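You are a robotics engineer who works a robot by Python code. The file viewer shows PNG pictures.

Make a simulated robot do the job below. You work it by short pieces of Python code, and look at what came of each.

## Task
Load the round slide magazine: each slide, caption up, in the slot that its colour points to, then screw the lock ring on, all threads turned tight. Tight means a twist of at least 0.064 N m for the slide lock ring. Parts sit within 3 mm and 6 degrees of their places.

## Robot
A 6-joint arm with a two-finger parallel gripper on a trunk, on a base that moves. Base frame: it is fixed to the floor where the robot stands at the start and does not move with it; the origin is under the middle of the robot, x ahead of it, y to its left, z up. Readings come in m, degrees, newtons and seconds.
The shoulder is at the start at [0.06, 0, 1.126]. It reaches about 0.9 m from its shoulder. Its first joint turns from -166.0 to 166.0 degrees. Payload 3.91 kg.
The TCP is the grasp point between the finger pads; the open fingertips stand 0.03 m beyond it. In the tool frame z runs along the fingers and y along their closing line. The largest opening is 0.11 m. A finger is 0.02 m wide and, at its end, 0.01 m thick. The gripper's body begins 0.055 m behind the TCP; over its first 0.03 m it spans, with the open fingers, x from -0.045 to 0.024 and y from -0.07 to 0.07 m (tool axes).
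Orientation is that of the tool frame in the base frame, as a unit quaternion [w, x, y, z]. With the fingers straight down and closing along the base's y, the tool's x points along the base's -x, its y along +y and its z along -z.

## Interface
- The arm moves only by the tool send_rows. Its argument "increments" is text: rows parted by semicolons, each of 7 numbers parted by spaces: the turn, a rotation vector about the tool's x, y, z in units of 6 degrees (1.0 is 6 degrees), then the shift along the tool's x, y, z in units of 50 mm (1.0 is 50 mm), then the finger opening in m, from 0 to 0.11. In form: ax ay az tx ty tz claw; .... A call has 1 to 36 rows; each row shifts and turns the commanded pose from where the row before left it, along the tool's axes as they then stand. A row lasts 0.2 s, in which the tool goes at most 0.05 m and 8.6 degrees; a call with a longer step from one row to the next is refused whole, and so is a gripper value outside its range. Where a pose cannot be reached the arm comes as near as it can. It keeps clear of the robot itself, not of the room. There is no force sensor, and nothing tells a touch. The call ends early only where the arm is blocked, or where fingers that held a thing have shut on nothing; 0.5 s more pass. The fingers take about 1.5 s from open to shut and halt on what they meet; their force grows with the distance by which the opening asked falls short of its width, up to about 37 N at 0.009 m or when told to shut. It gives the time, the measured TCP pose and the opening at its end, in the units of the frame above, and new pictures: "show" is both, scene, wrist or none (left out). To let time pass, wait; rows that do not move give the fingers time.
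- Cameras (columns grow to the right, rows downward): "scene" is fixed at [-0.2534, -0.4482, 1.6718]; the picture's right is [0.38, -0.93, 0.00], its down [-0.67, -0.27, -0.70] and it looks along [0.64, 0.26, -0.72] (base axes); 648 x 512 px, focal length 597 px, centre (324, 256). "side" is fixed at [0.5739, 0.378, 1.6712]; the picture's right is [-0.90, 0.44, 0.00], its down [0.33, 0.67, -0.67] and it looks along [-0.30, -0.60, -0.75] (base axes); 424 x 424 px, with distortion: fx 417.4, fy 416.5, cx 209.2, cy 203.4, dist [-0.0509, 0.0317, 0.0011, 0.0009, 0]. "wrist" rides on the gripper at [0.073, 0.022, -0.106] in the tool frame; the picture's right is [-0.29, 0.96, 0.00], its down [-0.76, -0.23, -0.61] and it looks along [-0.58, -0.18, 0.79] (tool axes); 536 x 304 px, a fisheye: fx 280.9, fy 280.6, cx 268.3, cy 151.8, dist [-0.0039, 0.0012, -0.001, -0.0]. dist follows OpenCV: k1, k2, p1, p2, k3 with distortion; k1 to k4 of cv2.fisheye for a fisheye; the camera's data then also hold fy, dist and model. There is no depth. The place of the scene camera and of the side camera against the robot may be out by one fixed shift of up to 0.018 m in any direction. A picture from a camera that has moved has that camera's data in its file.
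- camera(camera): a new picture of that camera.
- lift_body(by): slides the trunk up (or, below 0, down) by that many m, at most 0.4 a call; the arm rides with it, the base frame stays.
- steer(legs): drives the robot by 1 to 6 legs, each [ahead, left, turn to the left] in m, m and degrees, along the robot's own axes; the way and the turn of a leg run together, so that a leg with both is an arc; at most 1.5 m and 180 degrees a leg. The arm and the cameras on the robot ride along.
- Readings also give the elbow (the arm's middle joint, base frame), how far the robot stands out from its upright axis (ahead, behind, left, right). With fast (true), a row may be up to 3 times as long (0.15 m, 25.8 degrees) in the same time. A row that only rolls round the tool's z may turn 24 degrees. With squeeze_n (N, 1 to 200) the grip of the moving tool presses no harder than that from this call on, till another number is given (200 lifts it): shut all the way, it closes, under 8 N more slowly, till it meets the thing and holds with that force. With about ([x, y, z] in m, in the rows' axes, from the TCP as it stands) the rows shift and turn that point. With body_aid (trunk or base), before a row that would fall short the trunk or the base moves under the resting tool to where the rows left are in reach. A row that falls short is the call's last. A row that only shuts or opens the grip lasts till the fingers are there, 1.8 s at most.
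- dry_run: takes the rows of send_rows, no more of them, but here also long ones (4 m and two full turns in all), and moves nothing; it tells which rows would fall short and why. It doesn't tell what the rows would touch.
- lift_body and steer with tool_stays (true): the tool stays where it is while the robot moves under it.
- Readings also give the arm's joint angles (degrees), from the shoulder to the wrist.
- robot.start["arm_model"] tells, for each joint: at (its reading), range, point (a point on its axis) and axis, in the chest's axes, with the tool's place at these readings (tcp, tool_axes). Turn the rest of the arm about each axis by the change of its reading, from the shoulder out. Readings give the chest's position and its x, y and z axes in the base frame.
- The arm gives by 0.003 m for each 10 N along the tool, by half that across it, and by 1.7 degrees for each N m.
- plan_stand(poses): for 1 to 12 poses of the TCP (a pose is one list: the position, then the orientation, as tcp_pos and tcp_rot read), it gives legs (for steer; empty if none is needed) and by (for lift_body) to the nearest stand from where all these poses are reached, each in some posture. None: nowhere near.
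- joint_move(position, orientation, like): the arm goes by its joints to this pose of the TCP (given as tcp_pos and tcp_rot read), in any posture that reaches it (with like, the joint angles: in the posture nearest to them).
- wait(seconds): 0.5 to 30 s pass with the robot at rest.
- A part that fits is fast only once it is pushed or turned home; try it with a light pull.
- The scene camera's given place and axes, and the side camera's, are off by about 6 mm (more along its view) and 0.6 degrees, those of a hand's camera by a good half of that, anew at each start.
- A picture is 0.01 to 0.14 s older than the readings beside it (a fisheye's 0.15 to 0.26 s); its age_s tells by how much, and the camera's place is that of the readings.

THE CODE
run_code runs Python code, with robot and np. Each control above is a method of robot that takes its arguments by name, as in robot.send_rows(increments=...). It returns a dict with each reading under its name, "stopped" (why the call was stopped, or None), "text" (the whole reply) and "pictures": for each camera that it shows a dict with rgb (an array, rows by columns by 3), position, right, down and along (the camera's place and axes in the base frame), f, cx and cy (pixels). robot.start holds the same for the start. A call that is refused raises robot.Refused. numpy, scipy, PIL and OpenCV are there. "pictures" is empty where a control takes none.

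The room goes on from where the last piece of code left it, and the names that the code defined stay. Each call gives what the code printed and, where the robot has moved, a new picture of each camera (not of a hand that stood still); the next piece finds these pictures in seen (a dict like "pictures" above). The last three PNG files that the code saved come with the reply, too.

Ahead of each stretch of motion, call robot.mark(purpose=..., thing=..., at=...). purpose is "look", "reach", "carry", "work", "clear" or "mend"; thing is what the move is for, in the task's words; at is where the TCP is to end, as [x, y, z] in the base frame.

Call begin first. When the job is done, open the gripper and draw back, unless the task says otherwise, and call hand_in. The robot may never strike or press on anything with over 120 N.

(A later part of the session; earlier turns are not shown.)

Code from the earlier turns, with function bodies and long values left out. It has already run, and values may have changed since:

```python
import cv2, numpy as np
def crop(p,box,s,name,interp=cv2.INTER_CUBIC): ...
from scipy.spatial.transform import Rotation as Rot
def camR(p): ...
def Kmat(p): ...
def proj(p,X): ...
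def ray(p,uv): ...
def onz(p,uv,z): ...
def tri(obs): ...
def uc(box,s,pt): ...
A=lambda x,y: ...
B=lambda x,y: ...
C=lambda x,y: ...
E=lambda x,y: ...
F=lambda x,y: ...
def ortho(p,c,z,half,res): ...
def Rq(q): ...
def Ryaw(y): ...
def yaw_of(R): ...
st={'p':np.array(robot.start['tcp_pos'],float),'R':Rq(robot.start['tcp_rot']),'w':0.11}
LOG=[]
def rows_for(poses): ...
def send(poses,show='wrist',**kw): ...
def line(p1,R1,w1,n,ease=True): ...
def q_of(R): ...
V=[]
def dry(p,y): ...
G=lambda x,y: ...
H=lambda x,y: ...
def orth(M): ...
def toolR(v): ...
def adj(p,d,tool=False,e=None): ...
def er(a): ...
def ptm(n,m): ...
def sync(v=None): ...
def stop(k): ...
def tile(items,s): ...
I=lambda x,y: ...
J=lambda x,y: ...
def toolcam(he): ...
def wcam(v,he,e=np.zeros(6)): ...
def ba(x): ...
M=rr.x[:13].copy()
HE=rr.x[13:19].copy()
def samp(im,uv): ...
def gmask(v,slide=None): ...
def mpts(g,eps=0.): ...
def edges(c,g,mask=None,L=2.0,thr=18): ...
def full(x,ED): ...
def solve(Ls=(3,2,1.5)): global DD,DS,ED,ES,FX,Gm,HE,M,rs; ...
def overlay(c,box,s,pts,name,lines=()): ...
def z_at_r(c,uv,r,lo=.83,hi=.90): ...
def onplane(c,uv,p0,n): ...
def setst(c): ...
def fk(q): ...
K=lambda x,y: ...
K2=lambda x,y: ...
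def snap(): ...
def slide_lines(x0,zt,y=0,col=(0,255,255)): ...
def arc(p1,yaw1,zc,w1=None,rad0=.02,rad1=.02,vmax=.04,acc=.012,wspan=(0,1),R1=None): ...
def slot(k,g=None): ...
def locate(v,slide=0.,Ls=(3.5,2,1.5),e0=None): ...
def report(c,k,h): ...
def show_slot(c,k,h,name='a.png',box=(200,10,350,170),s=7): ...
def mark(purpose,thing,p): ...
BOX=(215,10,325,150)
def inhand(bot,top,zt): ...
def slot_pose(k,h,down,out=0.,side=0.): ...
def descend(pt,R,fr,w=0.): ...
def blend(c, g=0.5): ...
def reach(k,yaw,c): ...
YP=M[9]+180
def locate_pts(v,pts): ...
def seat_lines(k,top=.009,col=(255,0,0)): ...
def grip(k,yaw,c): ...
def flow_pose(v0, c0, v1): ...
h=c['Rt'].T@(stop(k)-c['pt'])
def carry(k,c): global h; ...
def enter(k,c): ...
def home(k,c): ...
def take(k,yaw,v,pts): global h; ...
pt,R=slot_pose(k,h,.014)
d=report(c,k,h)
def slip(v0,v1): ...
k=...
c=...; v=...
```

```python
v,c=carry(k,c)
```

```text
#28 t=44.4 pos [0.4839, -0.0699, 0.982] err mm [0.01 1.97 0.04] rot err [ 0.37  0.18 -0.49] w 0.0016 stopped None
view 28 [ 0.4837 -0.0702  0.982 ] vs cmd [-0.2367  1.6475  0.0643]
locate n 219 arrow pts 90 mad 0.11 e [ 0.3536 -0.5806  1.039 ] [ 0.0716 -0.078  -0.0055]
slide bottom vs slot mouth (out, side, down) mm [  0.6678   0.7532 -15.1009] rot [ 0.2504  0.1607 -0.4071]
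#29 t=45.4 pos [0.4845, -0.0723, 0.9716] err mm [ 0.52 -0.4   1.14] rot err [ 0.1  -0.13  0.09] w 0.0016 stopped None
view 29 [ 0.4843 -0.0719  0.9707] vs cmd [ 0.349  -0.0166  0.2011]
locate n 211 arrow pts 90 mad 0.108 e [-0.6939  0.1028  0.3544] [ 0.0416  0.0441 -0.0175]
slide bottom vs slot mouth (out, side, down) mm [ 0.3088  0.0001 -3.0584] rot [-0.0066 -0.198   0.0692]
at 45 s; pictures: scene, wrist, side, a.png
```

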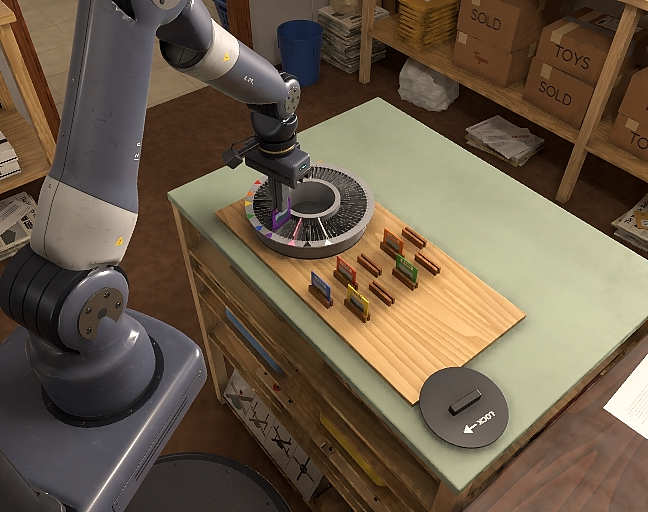

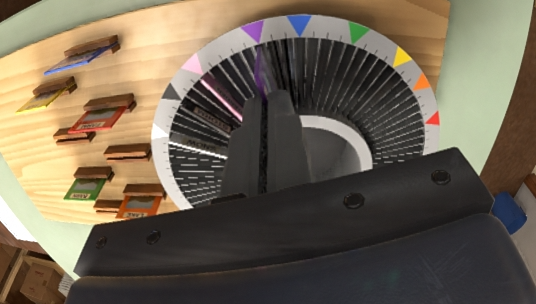

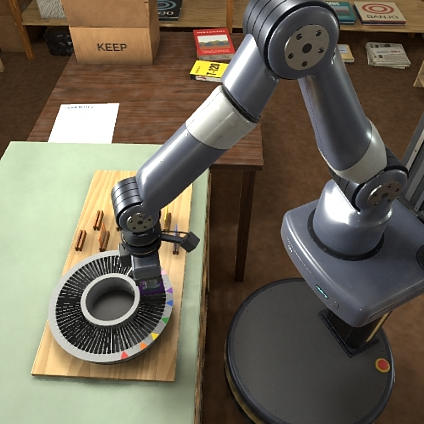

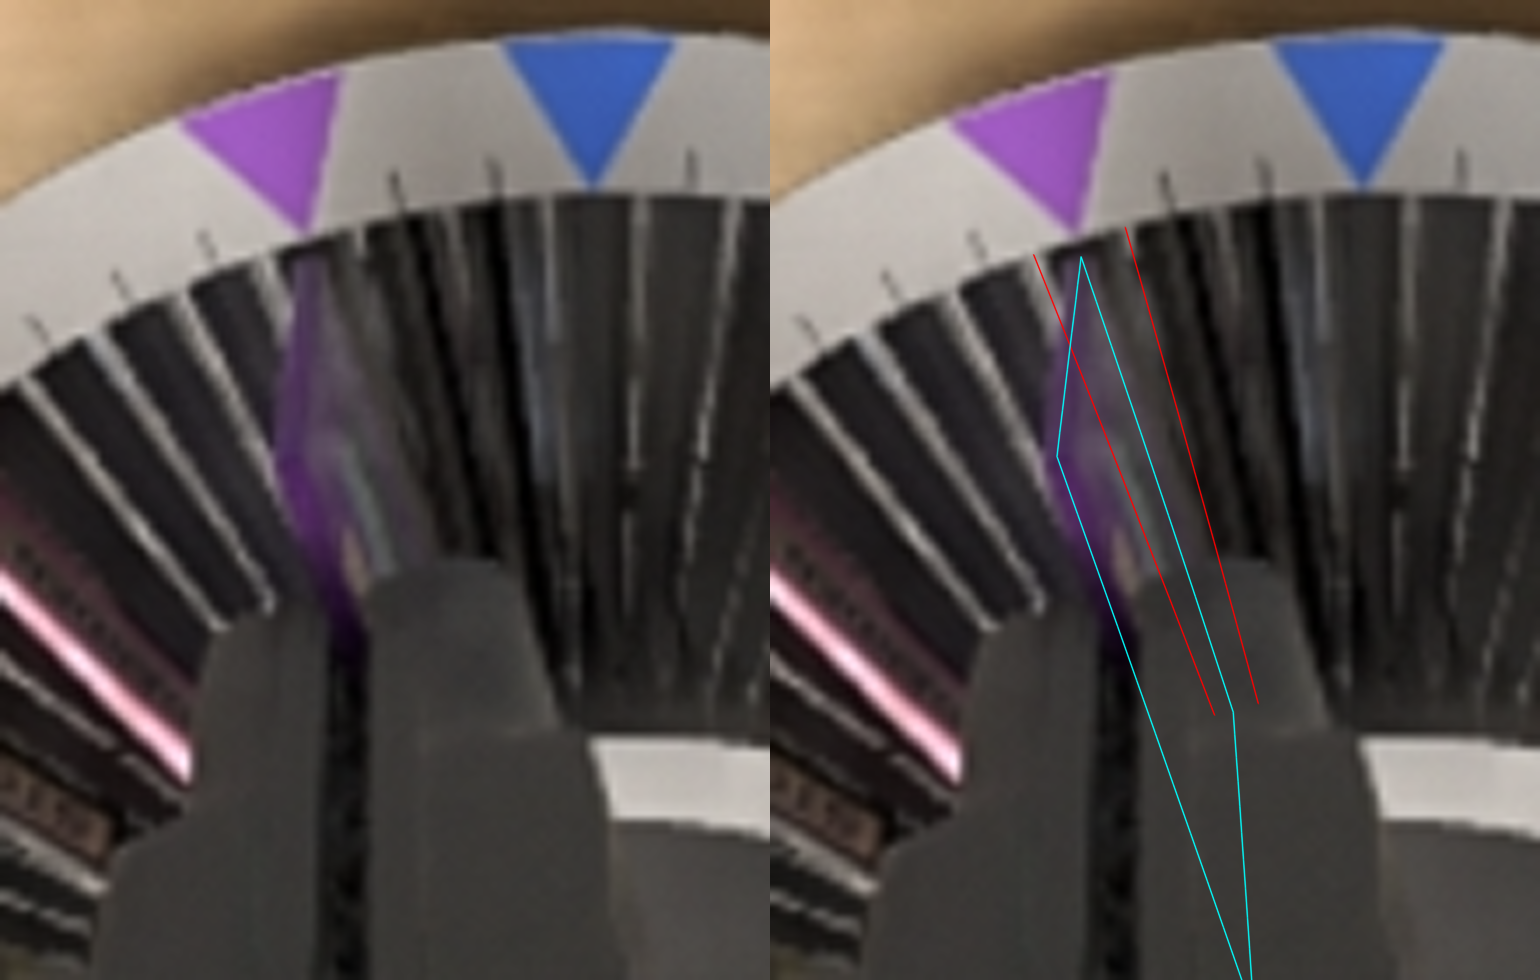

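```python
def insert(k,c):
    v0=V[-1]; blend(c); pt,R=slot_pose(k,h,.008)
    send(descend(pt,R,[.08,.5,1]),show=None); v=snap(); c=locate(v,h[0],e0=V[-2]['e']*[1,1,1,0,0,0]); d=report(c,k,h)
    if slip(v0,v)>1 or d[2]<.0055 or abs(d[1])>.0013 or abs(d[0])>.0015 or LOG[-1]['stopped']:
        show_slot(c,k,h,'c.png',box=BOX); globals().update(v=v,c=c); raise RuntimeError('check entry')
    return home(k,c)
v,c=insert(k,c); k='blue'; v,c=reach(k,YP,c)
```

```text
#30 t=46.6 pos [0.4841, -0.0699, 0.9596] err mm [-0.08  2.05 -0.36] rot err [ 0.1  -0.13  0.09] w 0.0016 stopped None
view 30 [ 0.4835 -0.0708  0.9595] vs cmd [-0.6599  1.1039 -0.4958]
locate n 200 arrow pts 87 mad 0.113 e [ 0.5408 -0.7985  0.2017] [ 0.0339  0.0138 -0.0519]
slide bottom vs slot mouth (out, side, down) mm [0.0862 0.3105 8.2928] rot [-0.0388 -0.087   0.0943]
slip px -6 -3 0.82
Traceback (most recent call last):
  File "code36", line 7, in <module>
    v,c=insert(k,c); k='blue'; v,c=reach(k,YP,c)
        ~~~~~~^^^^^
  File "code36", line 5, in insert
    show_slot(c,k,h,'c.png',box=BOX); globals().update(v=v,c=c); raise RuntimeError('check entry')
                                                                 ^^^^^^^^^^^^^^^^^^^^^^^^^^^^^^^^^
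RuntimeError: check entry
at 47 s; pictures: scene, wrist, side, c.png
```

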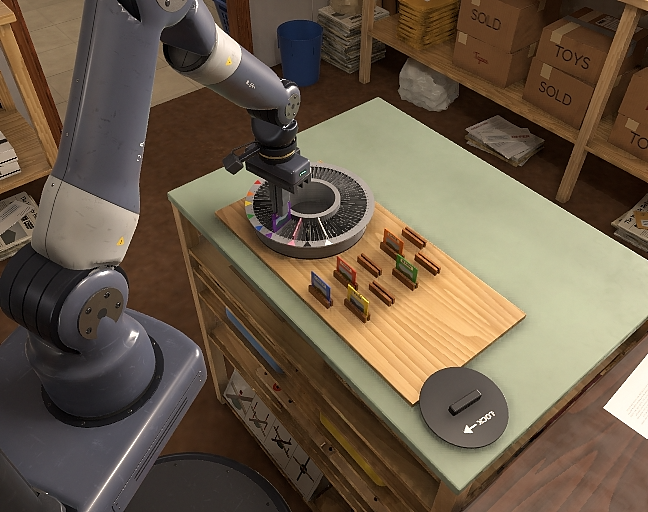

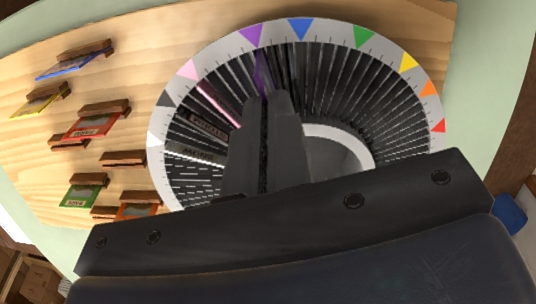

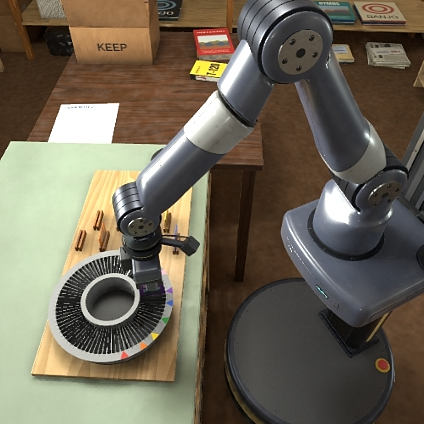

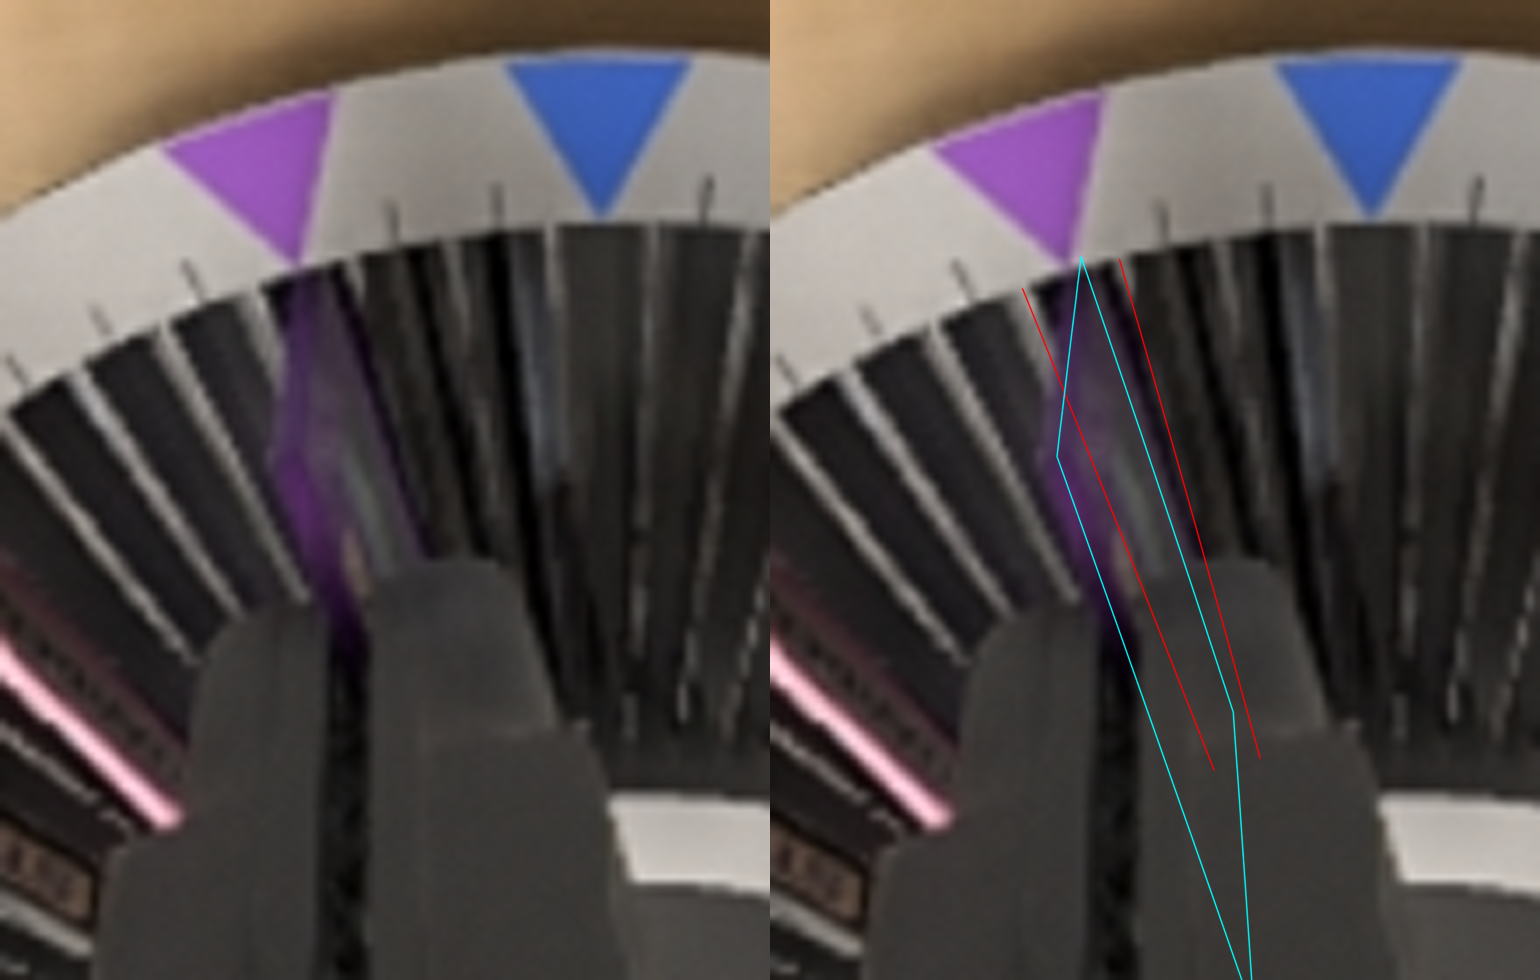

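```python
def slip(v0,v1):
    T=toolcam(HE); u=proj(T,[h[0]+.025,h[1],h[2]])[0]; x,y=int(round(u[0])),int(round(u[1]))
    ch=lambda v:(v['rgb'].astype(np.float32)-v['rgb'].astype(np.float32).mean(2,keepdims=True))
    t=ch(v0)[y-9:y+14,x-4:x+8]; im=ch(v1)[y-15:y+20,x-10:x+14]
    m=cv2.matchTemplate(im,t,cv2.TM_CCOEFF_NORMED); j=np.unravel_index(m.argmax(),m.shape); print('slip px',j[1]-6,j[0]-6,round(float(m.max()),2)); return max(abs(j[1]-6),abs(j[0]-6))
slip(V[-2],V[-1])
v,c=home(k,c); k='blue'; v,c=reach(k,YP,c)
```

```text
slip px 0 1 0.97
#31 t=48.0 pos [0.4835, -0.0725, 0.9279] err mm [-0.68 -0.55  0.11] rot err [ 0.1  -0.13  0.09] w 0.0016 stopped None
view 31 [ 0.4832 -0.0723  0.9275] vs cmd [-1.0152 -0.3271 -0.2992]
locate n 157 arrow pts 74 mad 0.115 e [0.3726 0.1676 1.4056] [ 0.1412  0.0224 -0.0629]
slide bottom vs slot mouth (out, side, down) mm [ 0.4909 -0.2487 39.0612] rot [-0.0604 -0.0697  0.1145]
#32 t=48.5 pos [0.4834, -0.0718, 0.9279] err mm [-0.78  0.15  0.11] rot err [ 0.1  -0.13  0.09] w 0.0069 stopped None
view 32 [ 0.4829 -0.0718  0.9269] vs cmd [-1.3238  0.1002 -0.8649]
locate n 157 arrow pts 74 mad 0.109 e [ 0.4183 -0.3262  0.1638] [ 0.0706 -0.0322 -0.001 ]
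slide bottom vs slot mouth (out, side, down) mm [ 0.6573 -0.4081 40.868 ] rot [-0.0387 -0.1262  0.0614]
#33 t=51.6 pos [0.3819, -0.1946, 0.9244] err mm [ 0.8  -0.07  0.8 ] rot err [-0.12  0.2  -0.37] w 0.018 stopped None
view 33 [ 0.3821 -0.1951  0.9241] vs cmd [ 1.0391 -0.5376  0.4814]
slide top in tool (reading) [-0.0842  1.0638 23.1864]
at 52 s; pictures: scene, wrist, side, b.png, a.png
```

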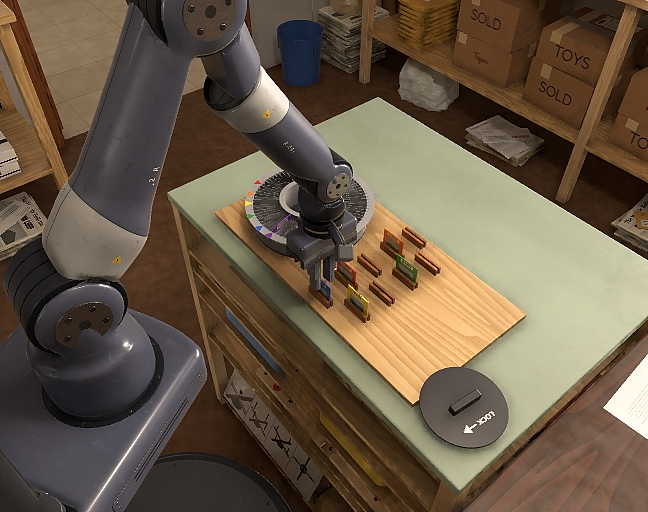

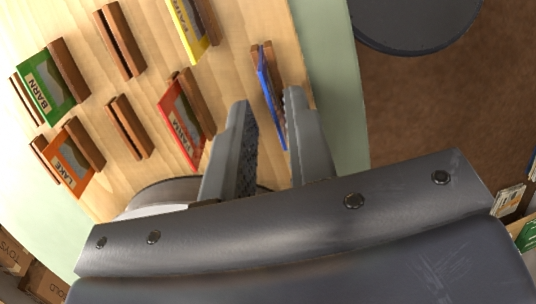

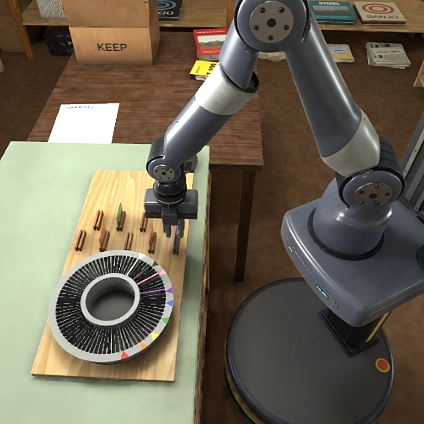

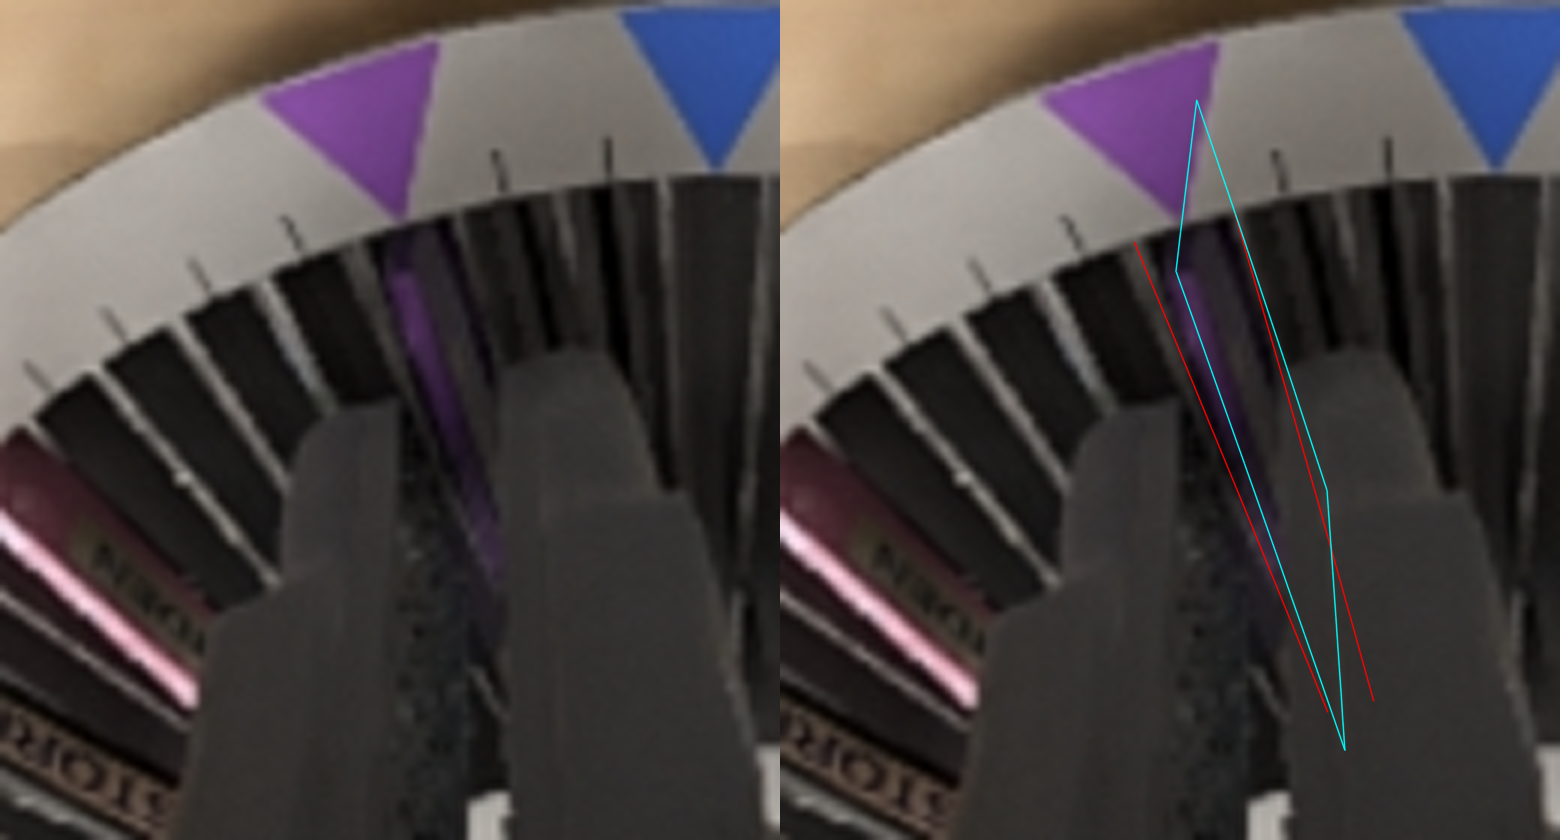

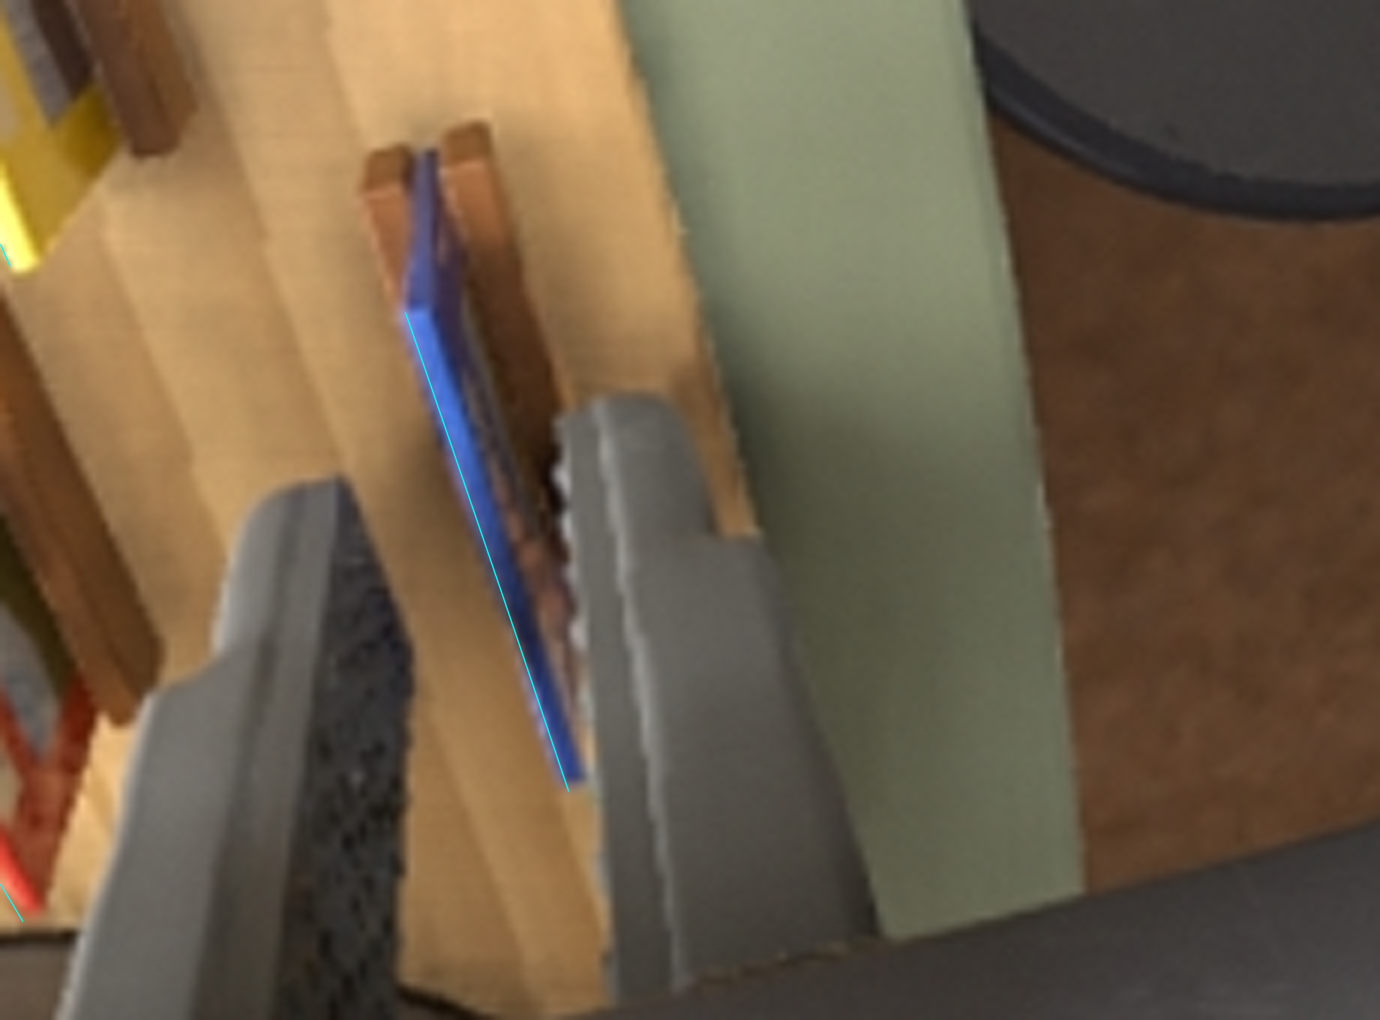

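```python
v,c=take(k,YP,v,{('blue',1):(417,311),('blue',0):(574,784),('red',0):(35,911),('yellow',0):(21,271)})
import shutil; shutil.copy('a.png','b.png')
assert .018<h[2]<.0255 and .0005<v['w']<.003
v,c=carry(k,c)
```

```text
res [-0.4  0.2  0.1  0.3 -0.2  0.6  0.4 -0.9] e [ 0.0201 -0.9717  1.6857] top in tool [-0.9171  1.5452 24.8705]
#34 t=53.0 pos [0.3803, -0.194, 0.9248] err mm [-0.77  1.45 -0.98] rot err [-0.09  0.12  0.25] w 0.0013 stopped None
view 34 [ 0.3805 -0.1943  0.9242] vs cmd [-0.5558  1.1295 -1.5561]
flow n 18 [-0.   0.2 -0.2 -0.   0.1 -0.2 -0.1 -0.2  0.1  0.1 -0.1  0.  -0.5  0.8  0.   0.1  0.1 -0.2 -0.1  0.2  0.   0.1 -0.1 -0.4  0.2  0.1  0.1 -0.1 -0.1 -0.   0.
  0.2  0.1  0.   0.4 -0.3] top in tool [-0.6068  0.6746 22.1563]
#35 t=56.7 pos [0.4903, -0.0508, 0.9854] err mm [-1.26  2.11  2.55] rot err [-0.25 -0.53 -0.2 ] w 0.0013 stopped None
view 35 [ 0.4901 -0.0505  0.9847] vs cmd [-1.4919  2.4251  1.8831]
locate n 215 arrow pts 90 mad 0.1 e [-0.1832 -0.3477  0.1156] [ 0.0144 -0.0244 -0.1071]
slide bottom vs slot mouth (out, side, down) mm [  2.1502   1.5178 -16.0103] rot [-0.3957 -0.4904 -0.0956]
#36 t=57.6 pos [0.4916, -0.0544, 0.972] err mm [-0.05 -1.44  0.65] rot err [ 0.08 -0.14 -0.09] w 0.0013 stopped None
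view 36 [ 0.4909 -0.0543  0.9712] vs cmd [-0.7825 -1.3349 -0.1432]
locate n 206 arrow pts 88 mad 0.106 e [0.1654 0.3164 1.1672] [ 0.0698 -0.1394 -0.0969]
slide bottom vs slot mouth (out, side, down) mm [ 0.1708 -1.1752 -3.5248] rot [-0.0103 -0.0653 -0.1454]
at 58 s; pictures: scene, wrist, side, b.png, a.png
```

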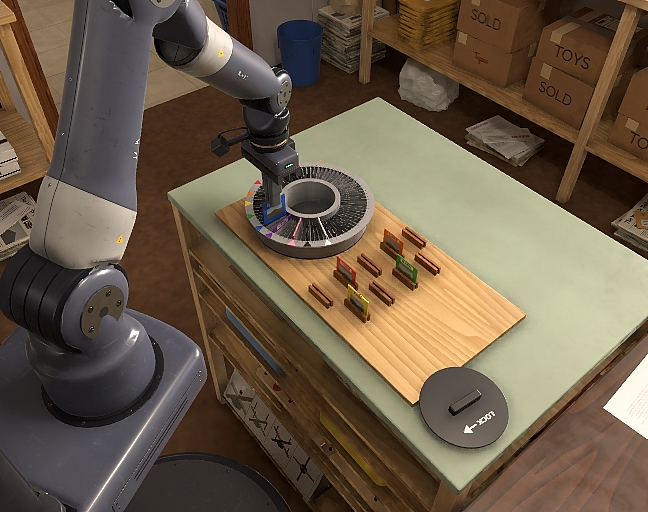

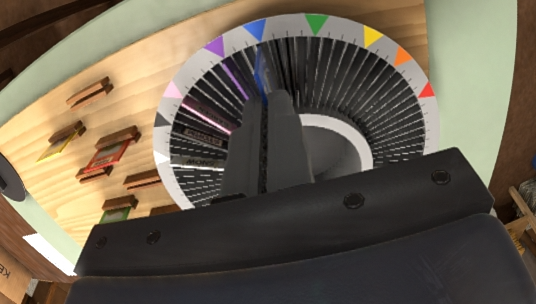

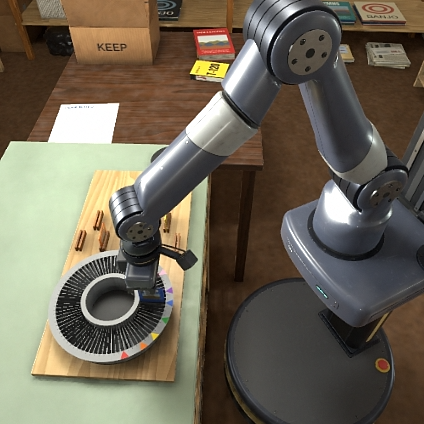

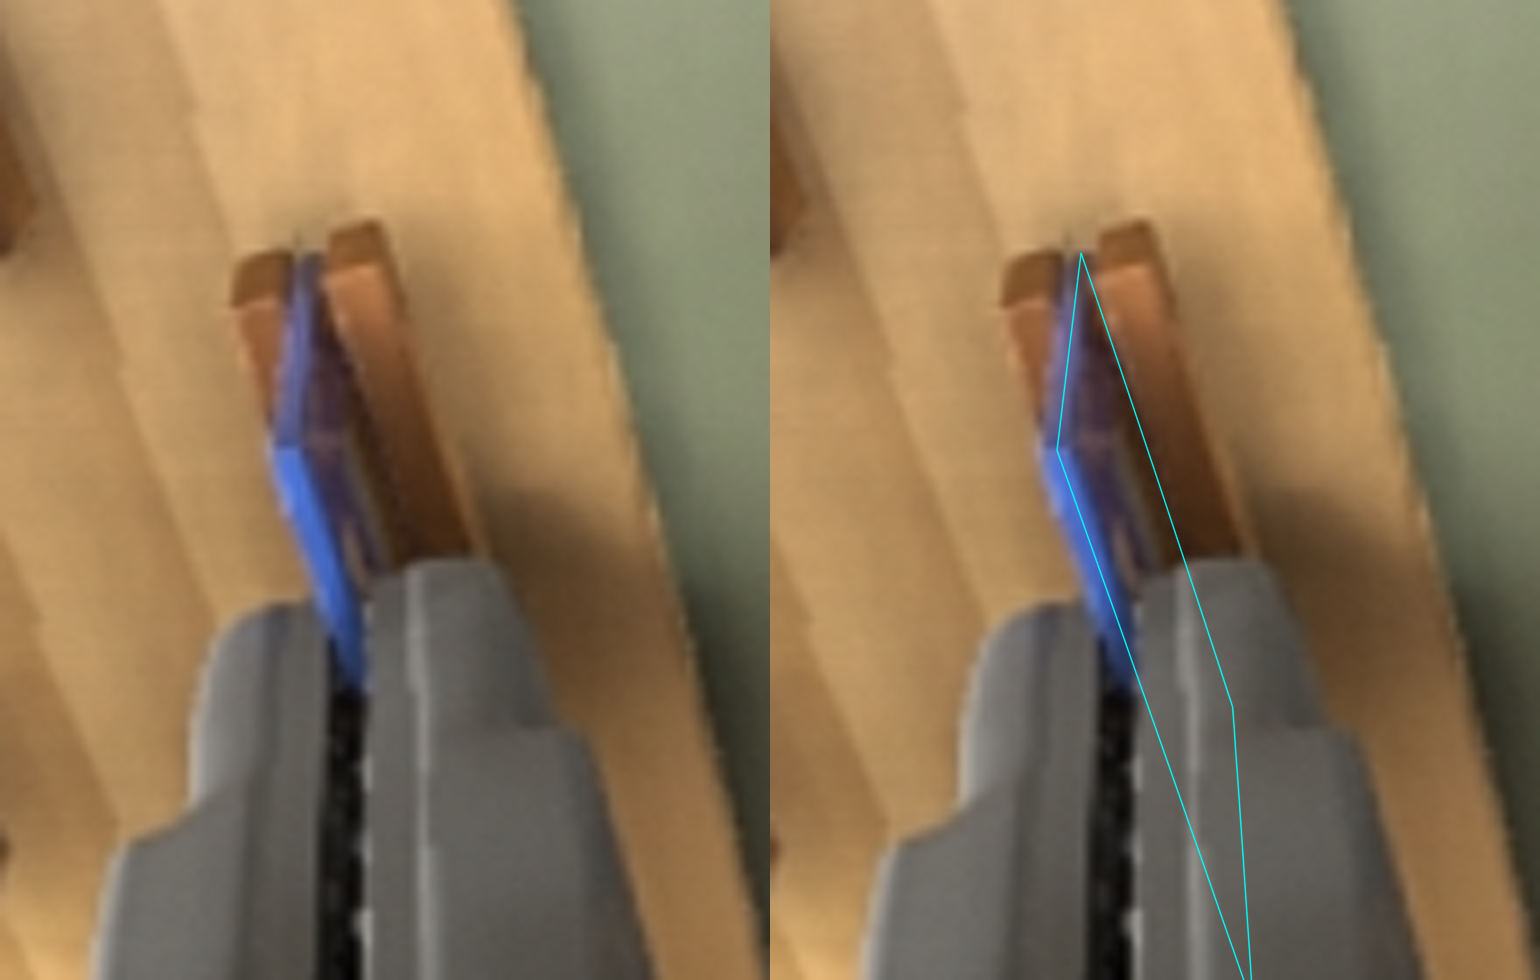

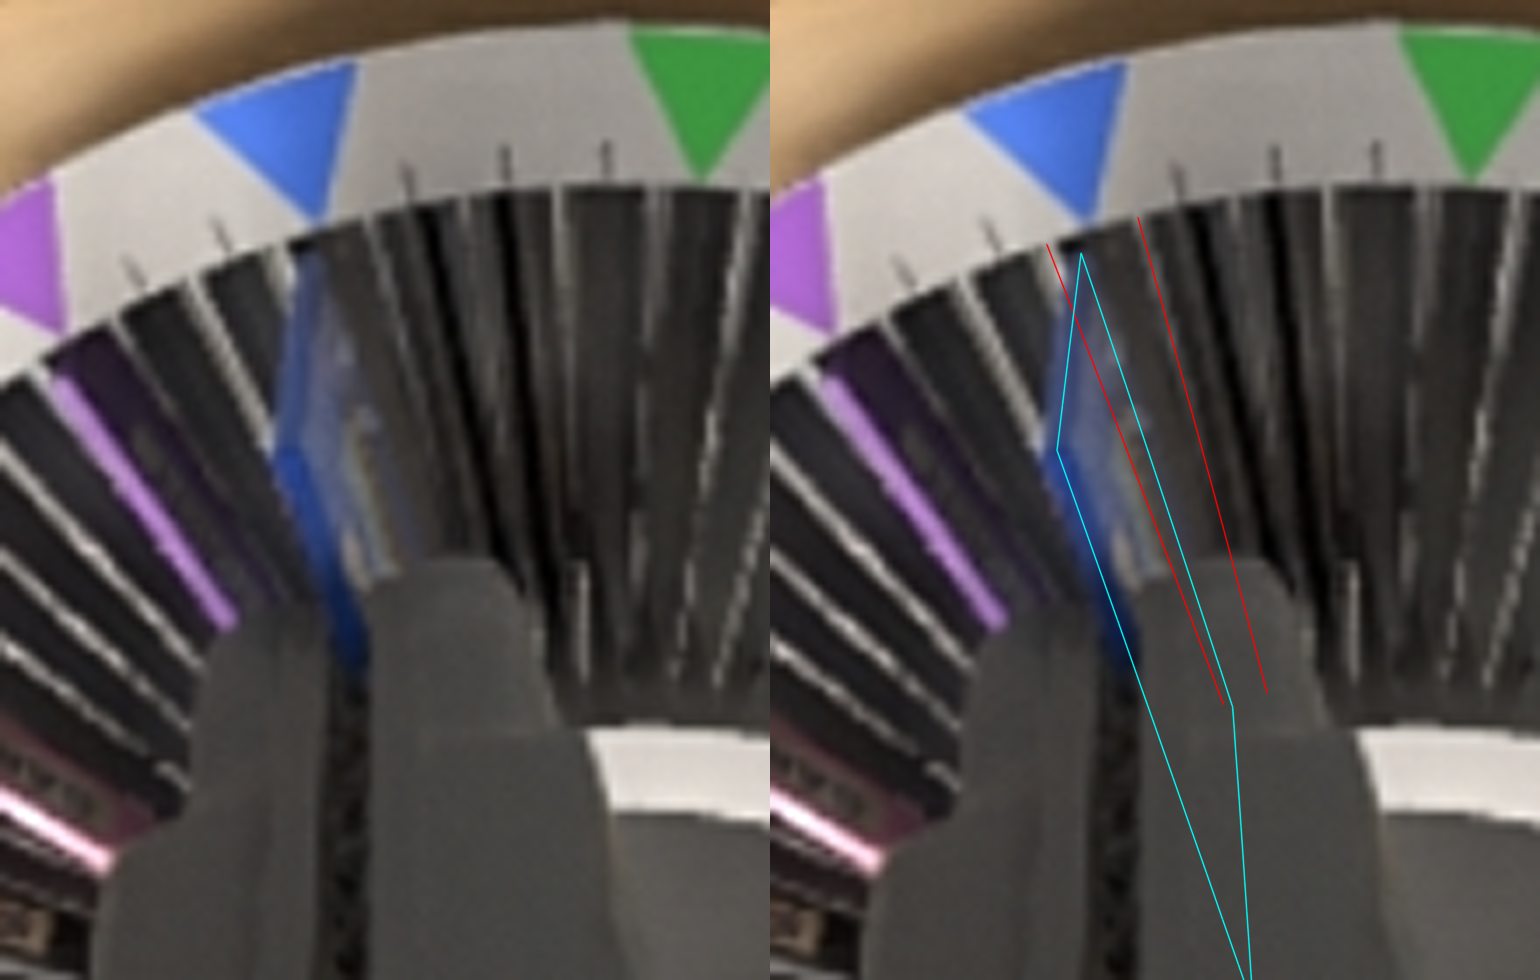

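```python
def blend(c,g=.5,gp=.72):
    hb=h+[0,0,.05]; b0=st['p']+st['R']@hb; b=c['pt']+c['Rt']@hb; b=b0+gp*(b-b0)
    R=st['R']@Rot.from_rotvec(g*Rot.from_matrix(st['R'].T@c['Rt']).as_rotvec()).as_matrix()
    st['R']=R; st['p']=b-R@hb
v,c=insert(k,c); k='green'; YP=M[9]; v,c=reach(k,YP,c)
```

```text
#37 t=58.6 pos [0.4923, -0.0531, 0.9599] err mm [ 0.47 -0.05 -0.95] rot err [ 0.08 -0.14 -0.09] w 0.0013 stopped None
view 37 [ 0.4921 -0.0532  0.9591] vs cmd [ 0.293  -0.0986 -1.7626]
locate n 197 arrow pts 88 mad 0.102 e [-0.404  -0.1407  2.2069] [ 0.0063 -0.0714 -0.0009]
slide bottom vs slot mouth (out, side, down) mm [-0.1509 -0.2666  7.5544] rot [ 0.0042 -0.1066 -0.1589]
slip px 0 0 0.93
#38 t=59.9 pos [0.4923, -0.0516, 0.928] err mm [0.47 1.45 0.21] rot err [ 0.08 -0.14 -0.09] w 0.0013 stopped None
view 38 [ 0.4916 -0.0518  0.9277] vs cmd [-0.2542  1.2593 -0.0576]
locate n 166 arrow pts 84 mad 0.105 e [ 0.1167 -0.8521  0.6667] [ 0.0862 -0.0216 -0.0596]
slide bottom vs slot mouth (out, side, down) mm [ 0.2297  0.2142 40.4468] rot [ 0.0623 -0.0691 -0.1268]
#39 t=60.5 pos [0.4917, -0.0532, 0.9269] err mm [-0.13 -0.15 -0.89] rot err [ 0.14  0.08 -0.32] w 0.0069 stopped None
view 39 [ 0.4912 -0.0535  0.9264] vs cmd [-0.6326 -0.3977 -1.3698]
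locate n 163 arrow pts 84 mad 0.185 e [ 0.4416  0.6508 -0.0471] [ 0.0943  0.0144 -0.0589]
slide bottom vs slot mouth (out, side, down) mm [ 0.4678  0.0461 42.4748] rot [ 0.0679  0.1414 -0.1533]
#40 t=64.4 pos [0.4769, -0.3197, 0.9238] err mm [-0.52  0.48  0.2 ] rot err [ 0.04  0.16 -0.12] w 0.0174 stopped None
view 40 [ 0.4769 -0.3197  0.9232] vs cmd [-0.5078  0.4342 -0.4108]
slide top in tool (reading) [-0.1406  0.6506 22.2893]
at 64 s; pictures: scene, wrist, side, b.png, a.png
```

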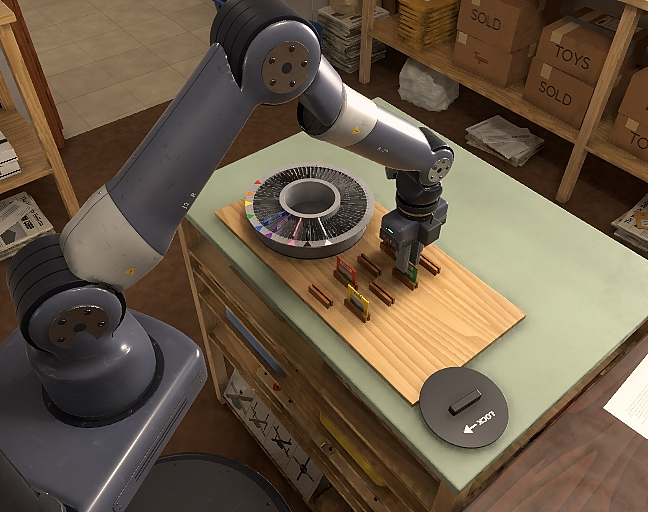

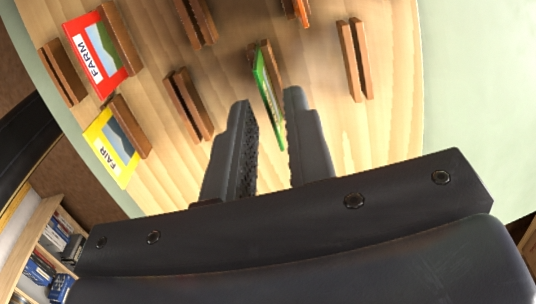

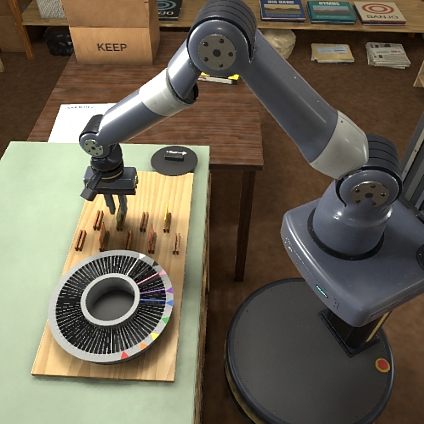

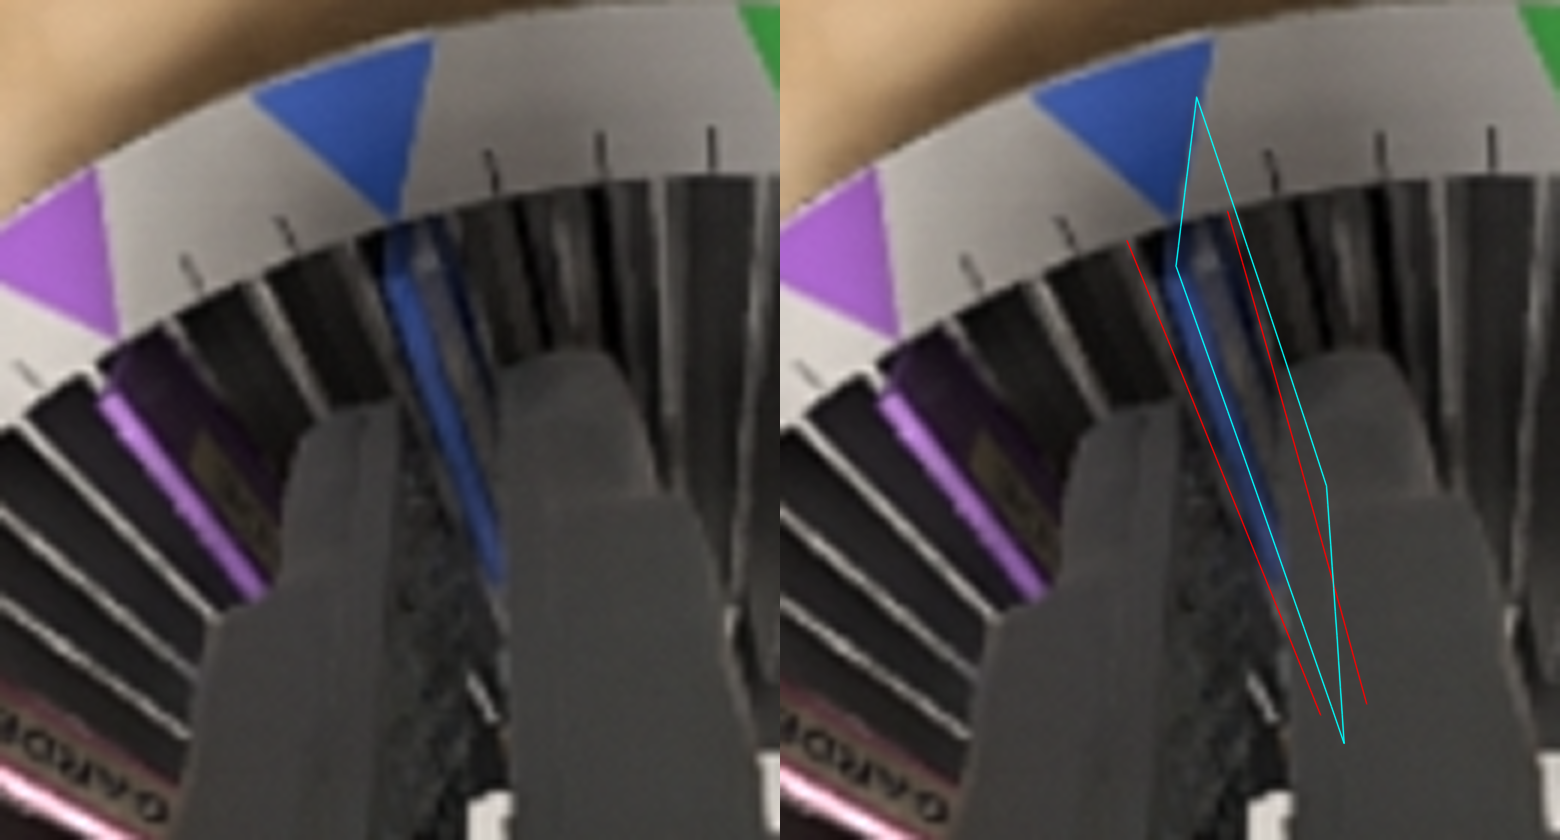

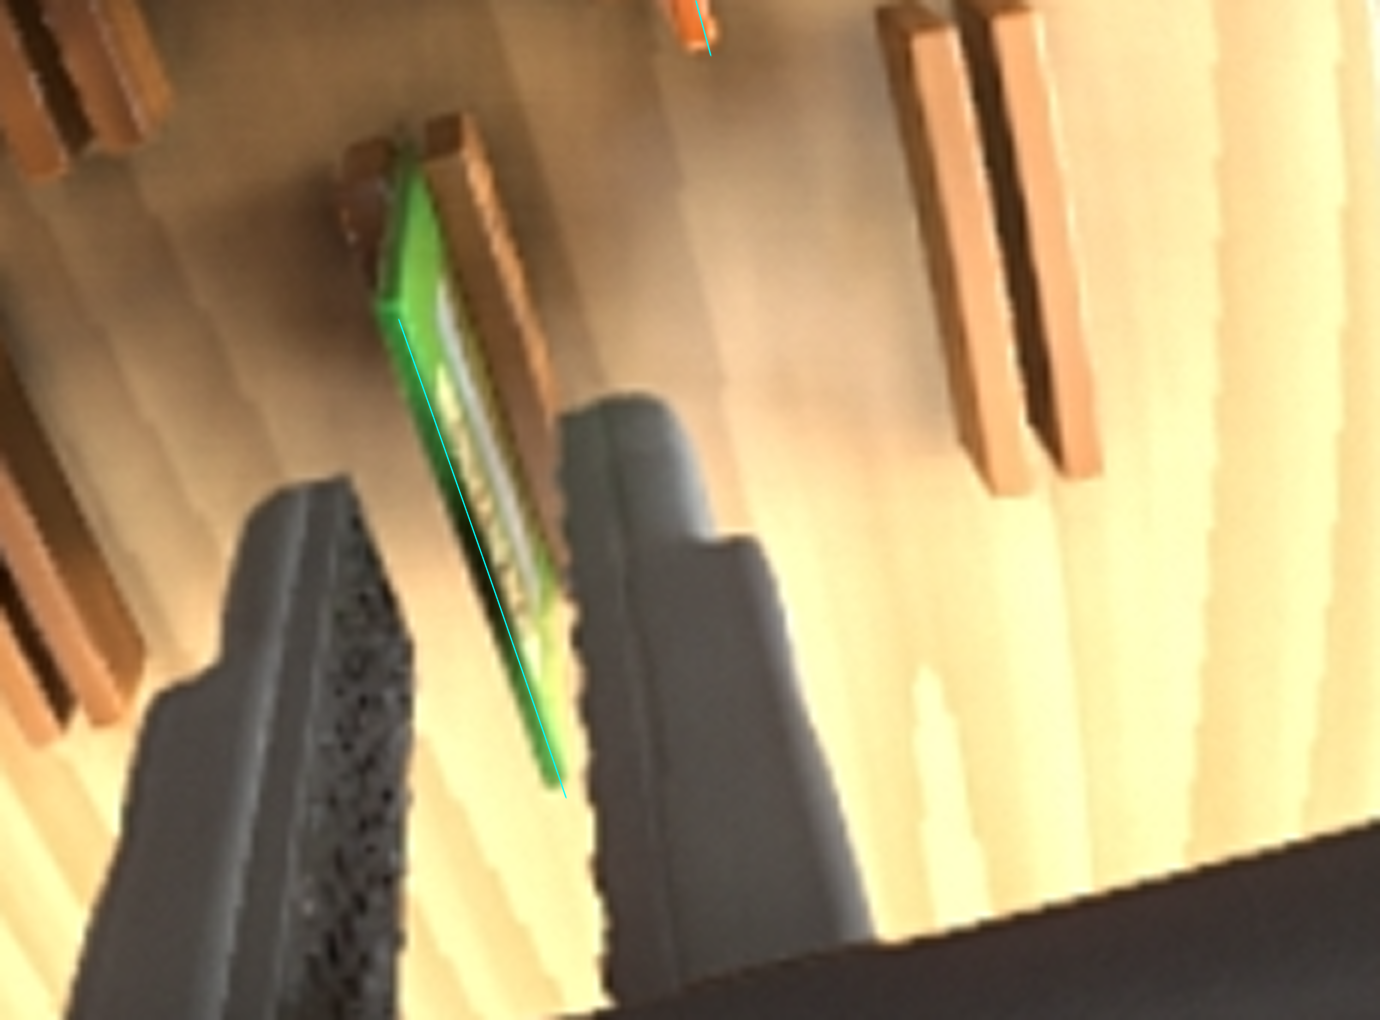

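```python
_=overlay(c,(30,10,160,195),6,[],'a.png',[(ptm(('s',kk,0),M),ptm(('s',kk,1),M),(0,255,255)) for kk in('red','yellow')])
```

```text
at 64 s; pictures: a.png
```

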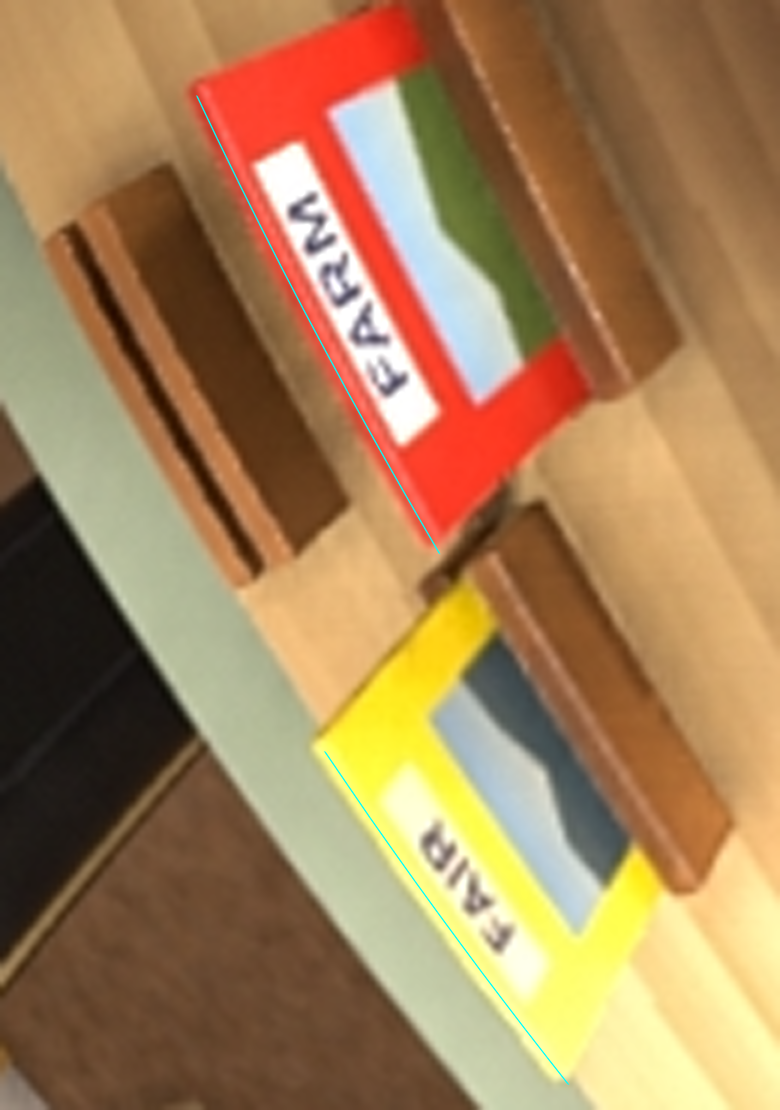

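```python
o_=lambda x,y:(x-160*6,y-10*6)
def take_carry(pts):
    global v,c
    v,c=take(k,YP,v,pts); shutil.copy('a.png','b.png')
    assert .018<h[2]<.0255 and .0005<v['w']<.003
    v,c=carry(k,c)
take_carry({('green',0):(390,302),('green',1):(556,789),('orange',1):(699,48),('red',0):o_(196,87),('red',1):o_(434,549),('yellow',0):o_(318,742),('yellow',1):o_(561,1083)})
```

```text
res [-0.1  1.2  0.3 -0.   0.2 -0.5 -0.5  0.3 -0.1 -0.6  0.2  0.3  0.2 -0.9] e [ 0.0183 -0.9773  0.5247] top in tool [ 0.6776  0.1394 22.8151]
#41 t=65.8 pos [0.4769, -0.3204, 0.925] err mm [-0.03  0.32  1.28] rot err [ 0.17 -0.03 -0.07] w 0.0013 stopped None
view 41 [ 0.4772 -0.3208  0.9246] vs cmd [ 0.2311 -0.0774  0.929 ]
flow n 14 [ 0.6  1.9 -0.1  0.   8.9 23.1  2.8 -1.9 -0.3 -0.1 -0.5 -0.2  0.5  2.1 -1.4 -1.6 -3.2 -1.9 -0.4  2.3 -0.1 -0.2 -0.   1.   0.4  0.1  0.1 -0.7] top in tool [ 0.241   0.0194 21.7764]
#42 t=69.1 pos [0.509, -0.0317, 0.9826] err mm [0.29 0.24 0.13] rot err [-0.14 -0.32 -0.18] w 0.0015 stopped None
view 42 [ 0.5086 -0.0319  0.9819] vs cmd [-0.1173  0.0214 -0.6026]
locate n 220 arrow pts 90 mad 0.104 e [0.0431 0.5917 0.4234] [-0.041   0.0035 -0.271 ]
slide bottom vs slot mouth (out, side, down) mm [  0.5821   0.4768 -13.821 ] rot [-0.0877 -0.1707  0.1987]
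#43 t=70.3 pos [0.51, -0.0313, 0.9724] err mm [1.22 0.71 1.43] rot err [-0.05 -0.11  0.08] w 0.0015 stopped None
view 43 [ 0.5095 -0.0319  0.9717] vs cmd [0.7708 0.1364 0.7546]
locate n 213 arrow pts 90 mad 0.101 e [-0.9086 -0.5414  0.4472] [ 0.0004 -0.0631  0.003 ]
slide bottom vs slot mouth (out, side, down) mm [-0.2909 -0.0286 -3.7038] rot [-0.2789 -0.2315  0.0912]
at 70 s; pictures: scene, wrist, side, b.png, a.png
```

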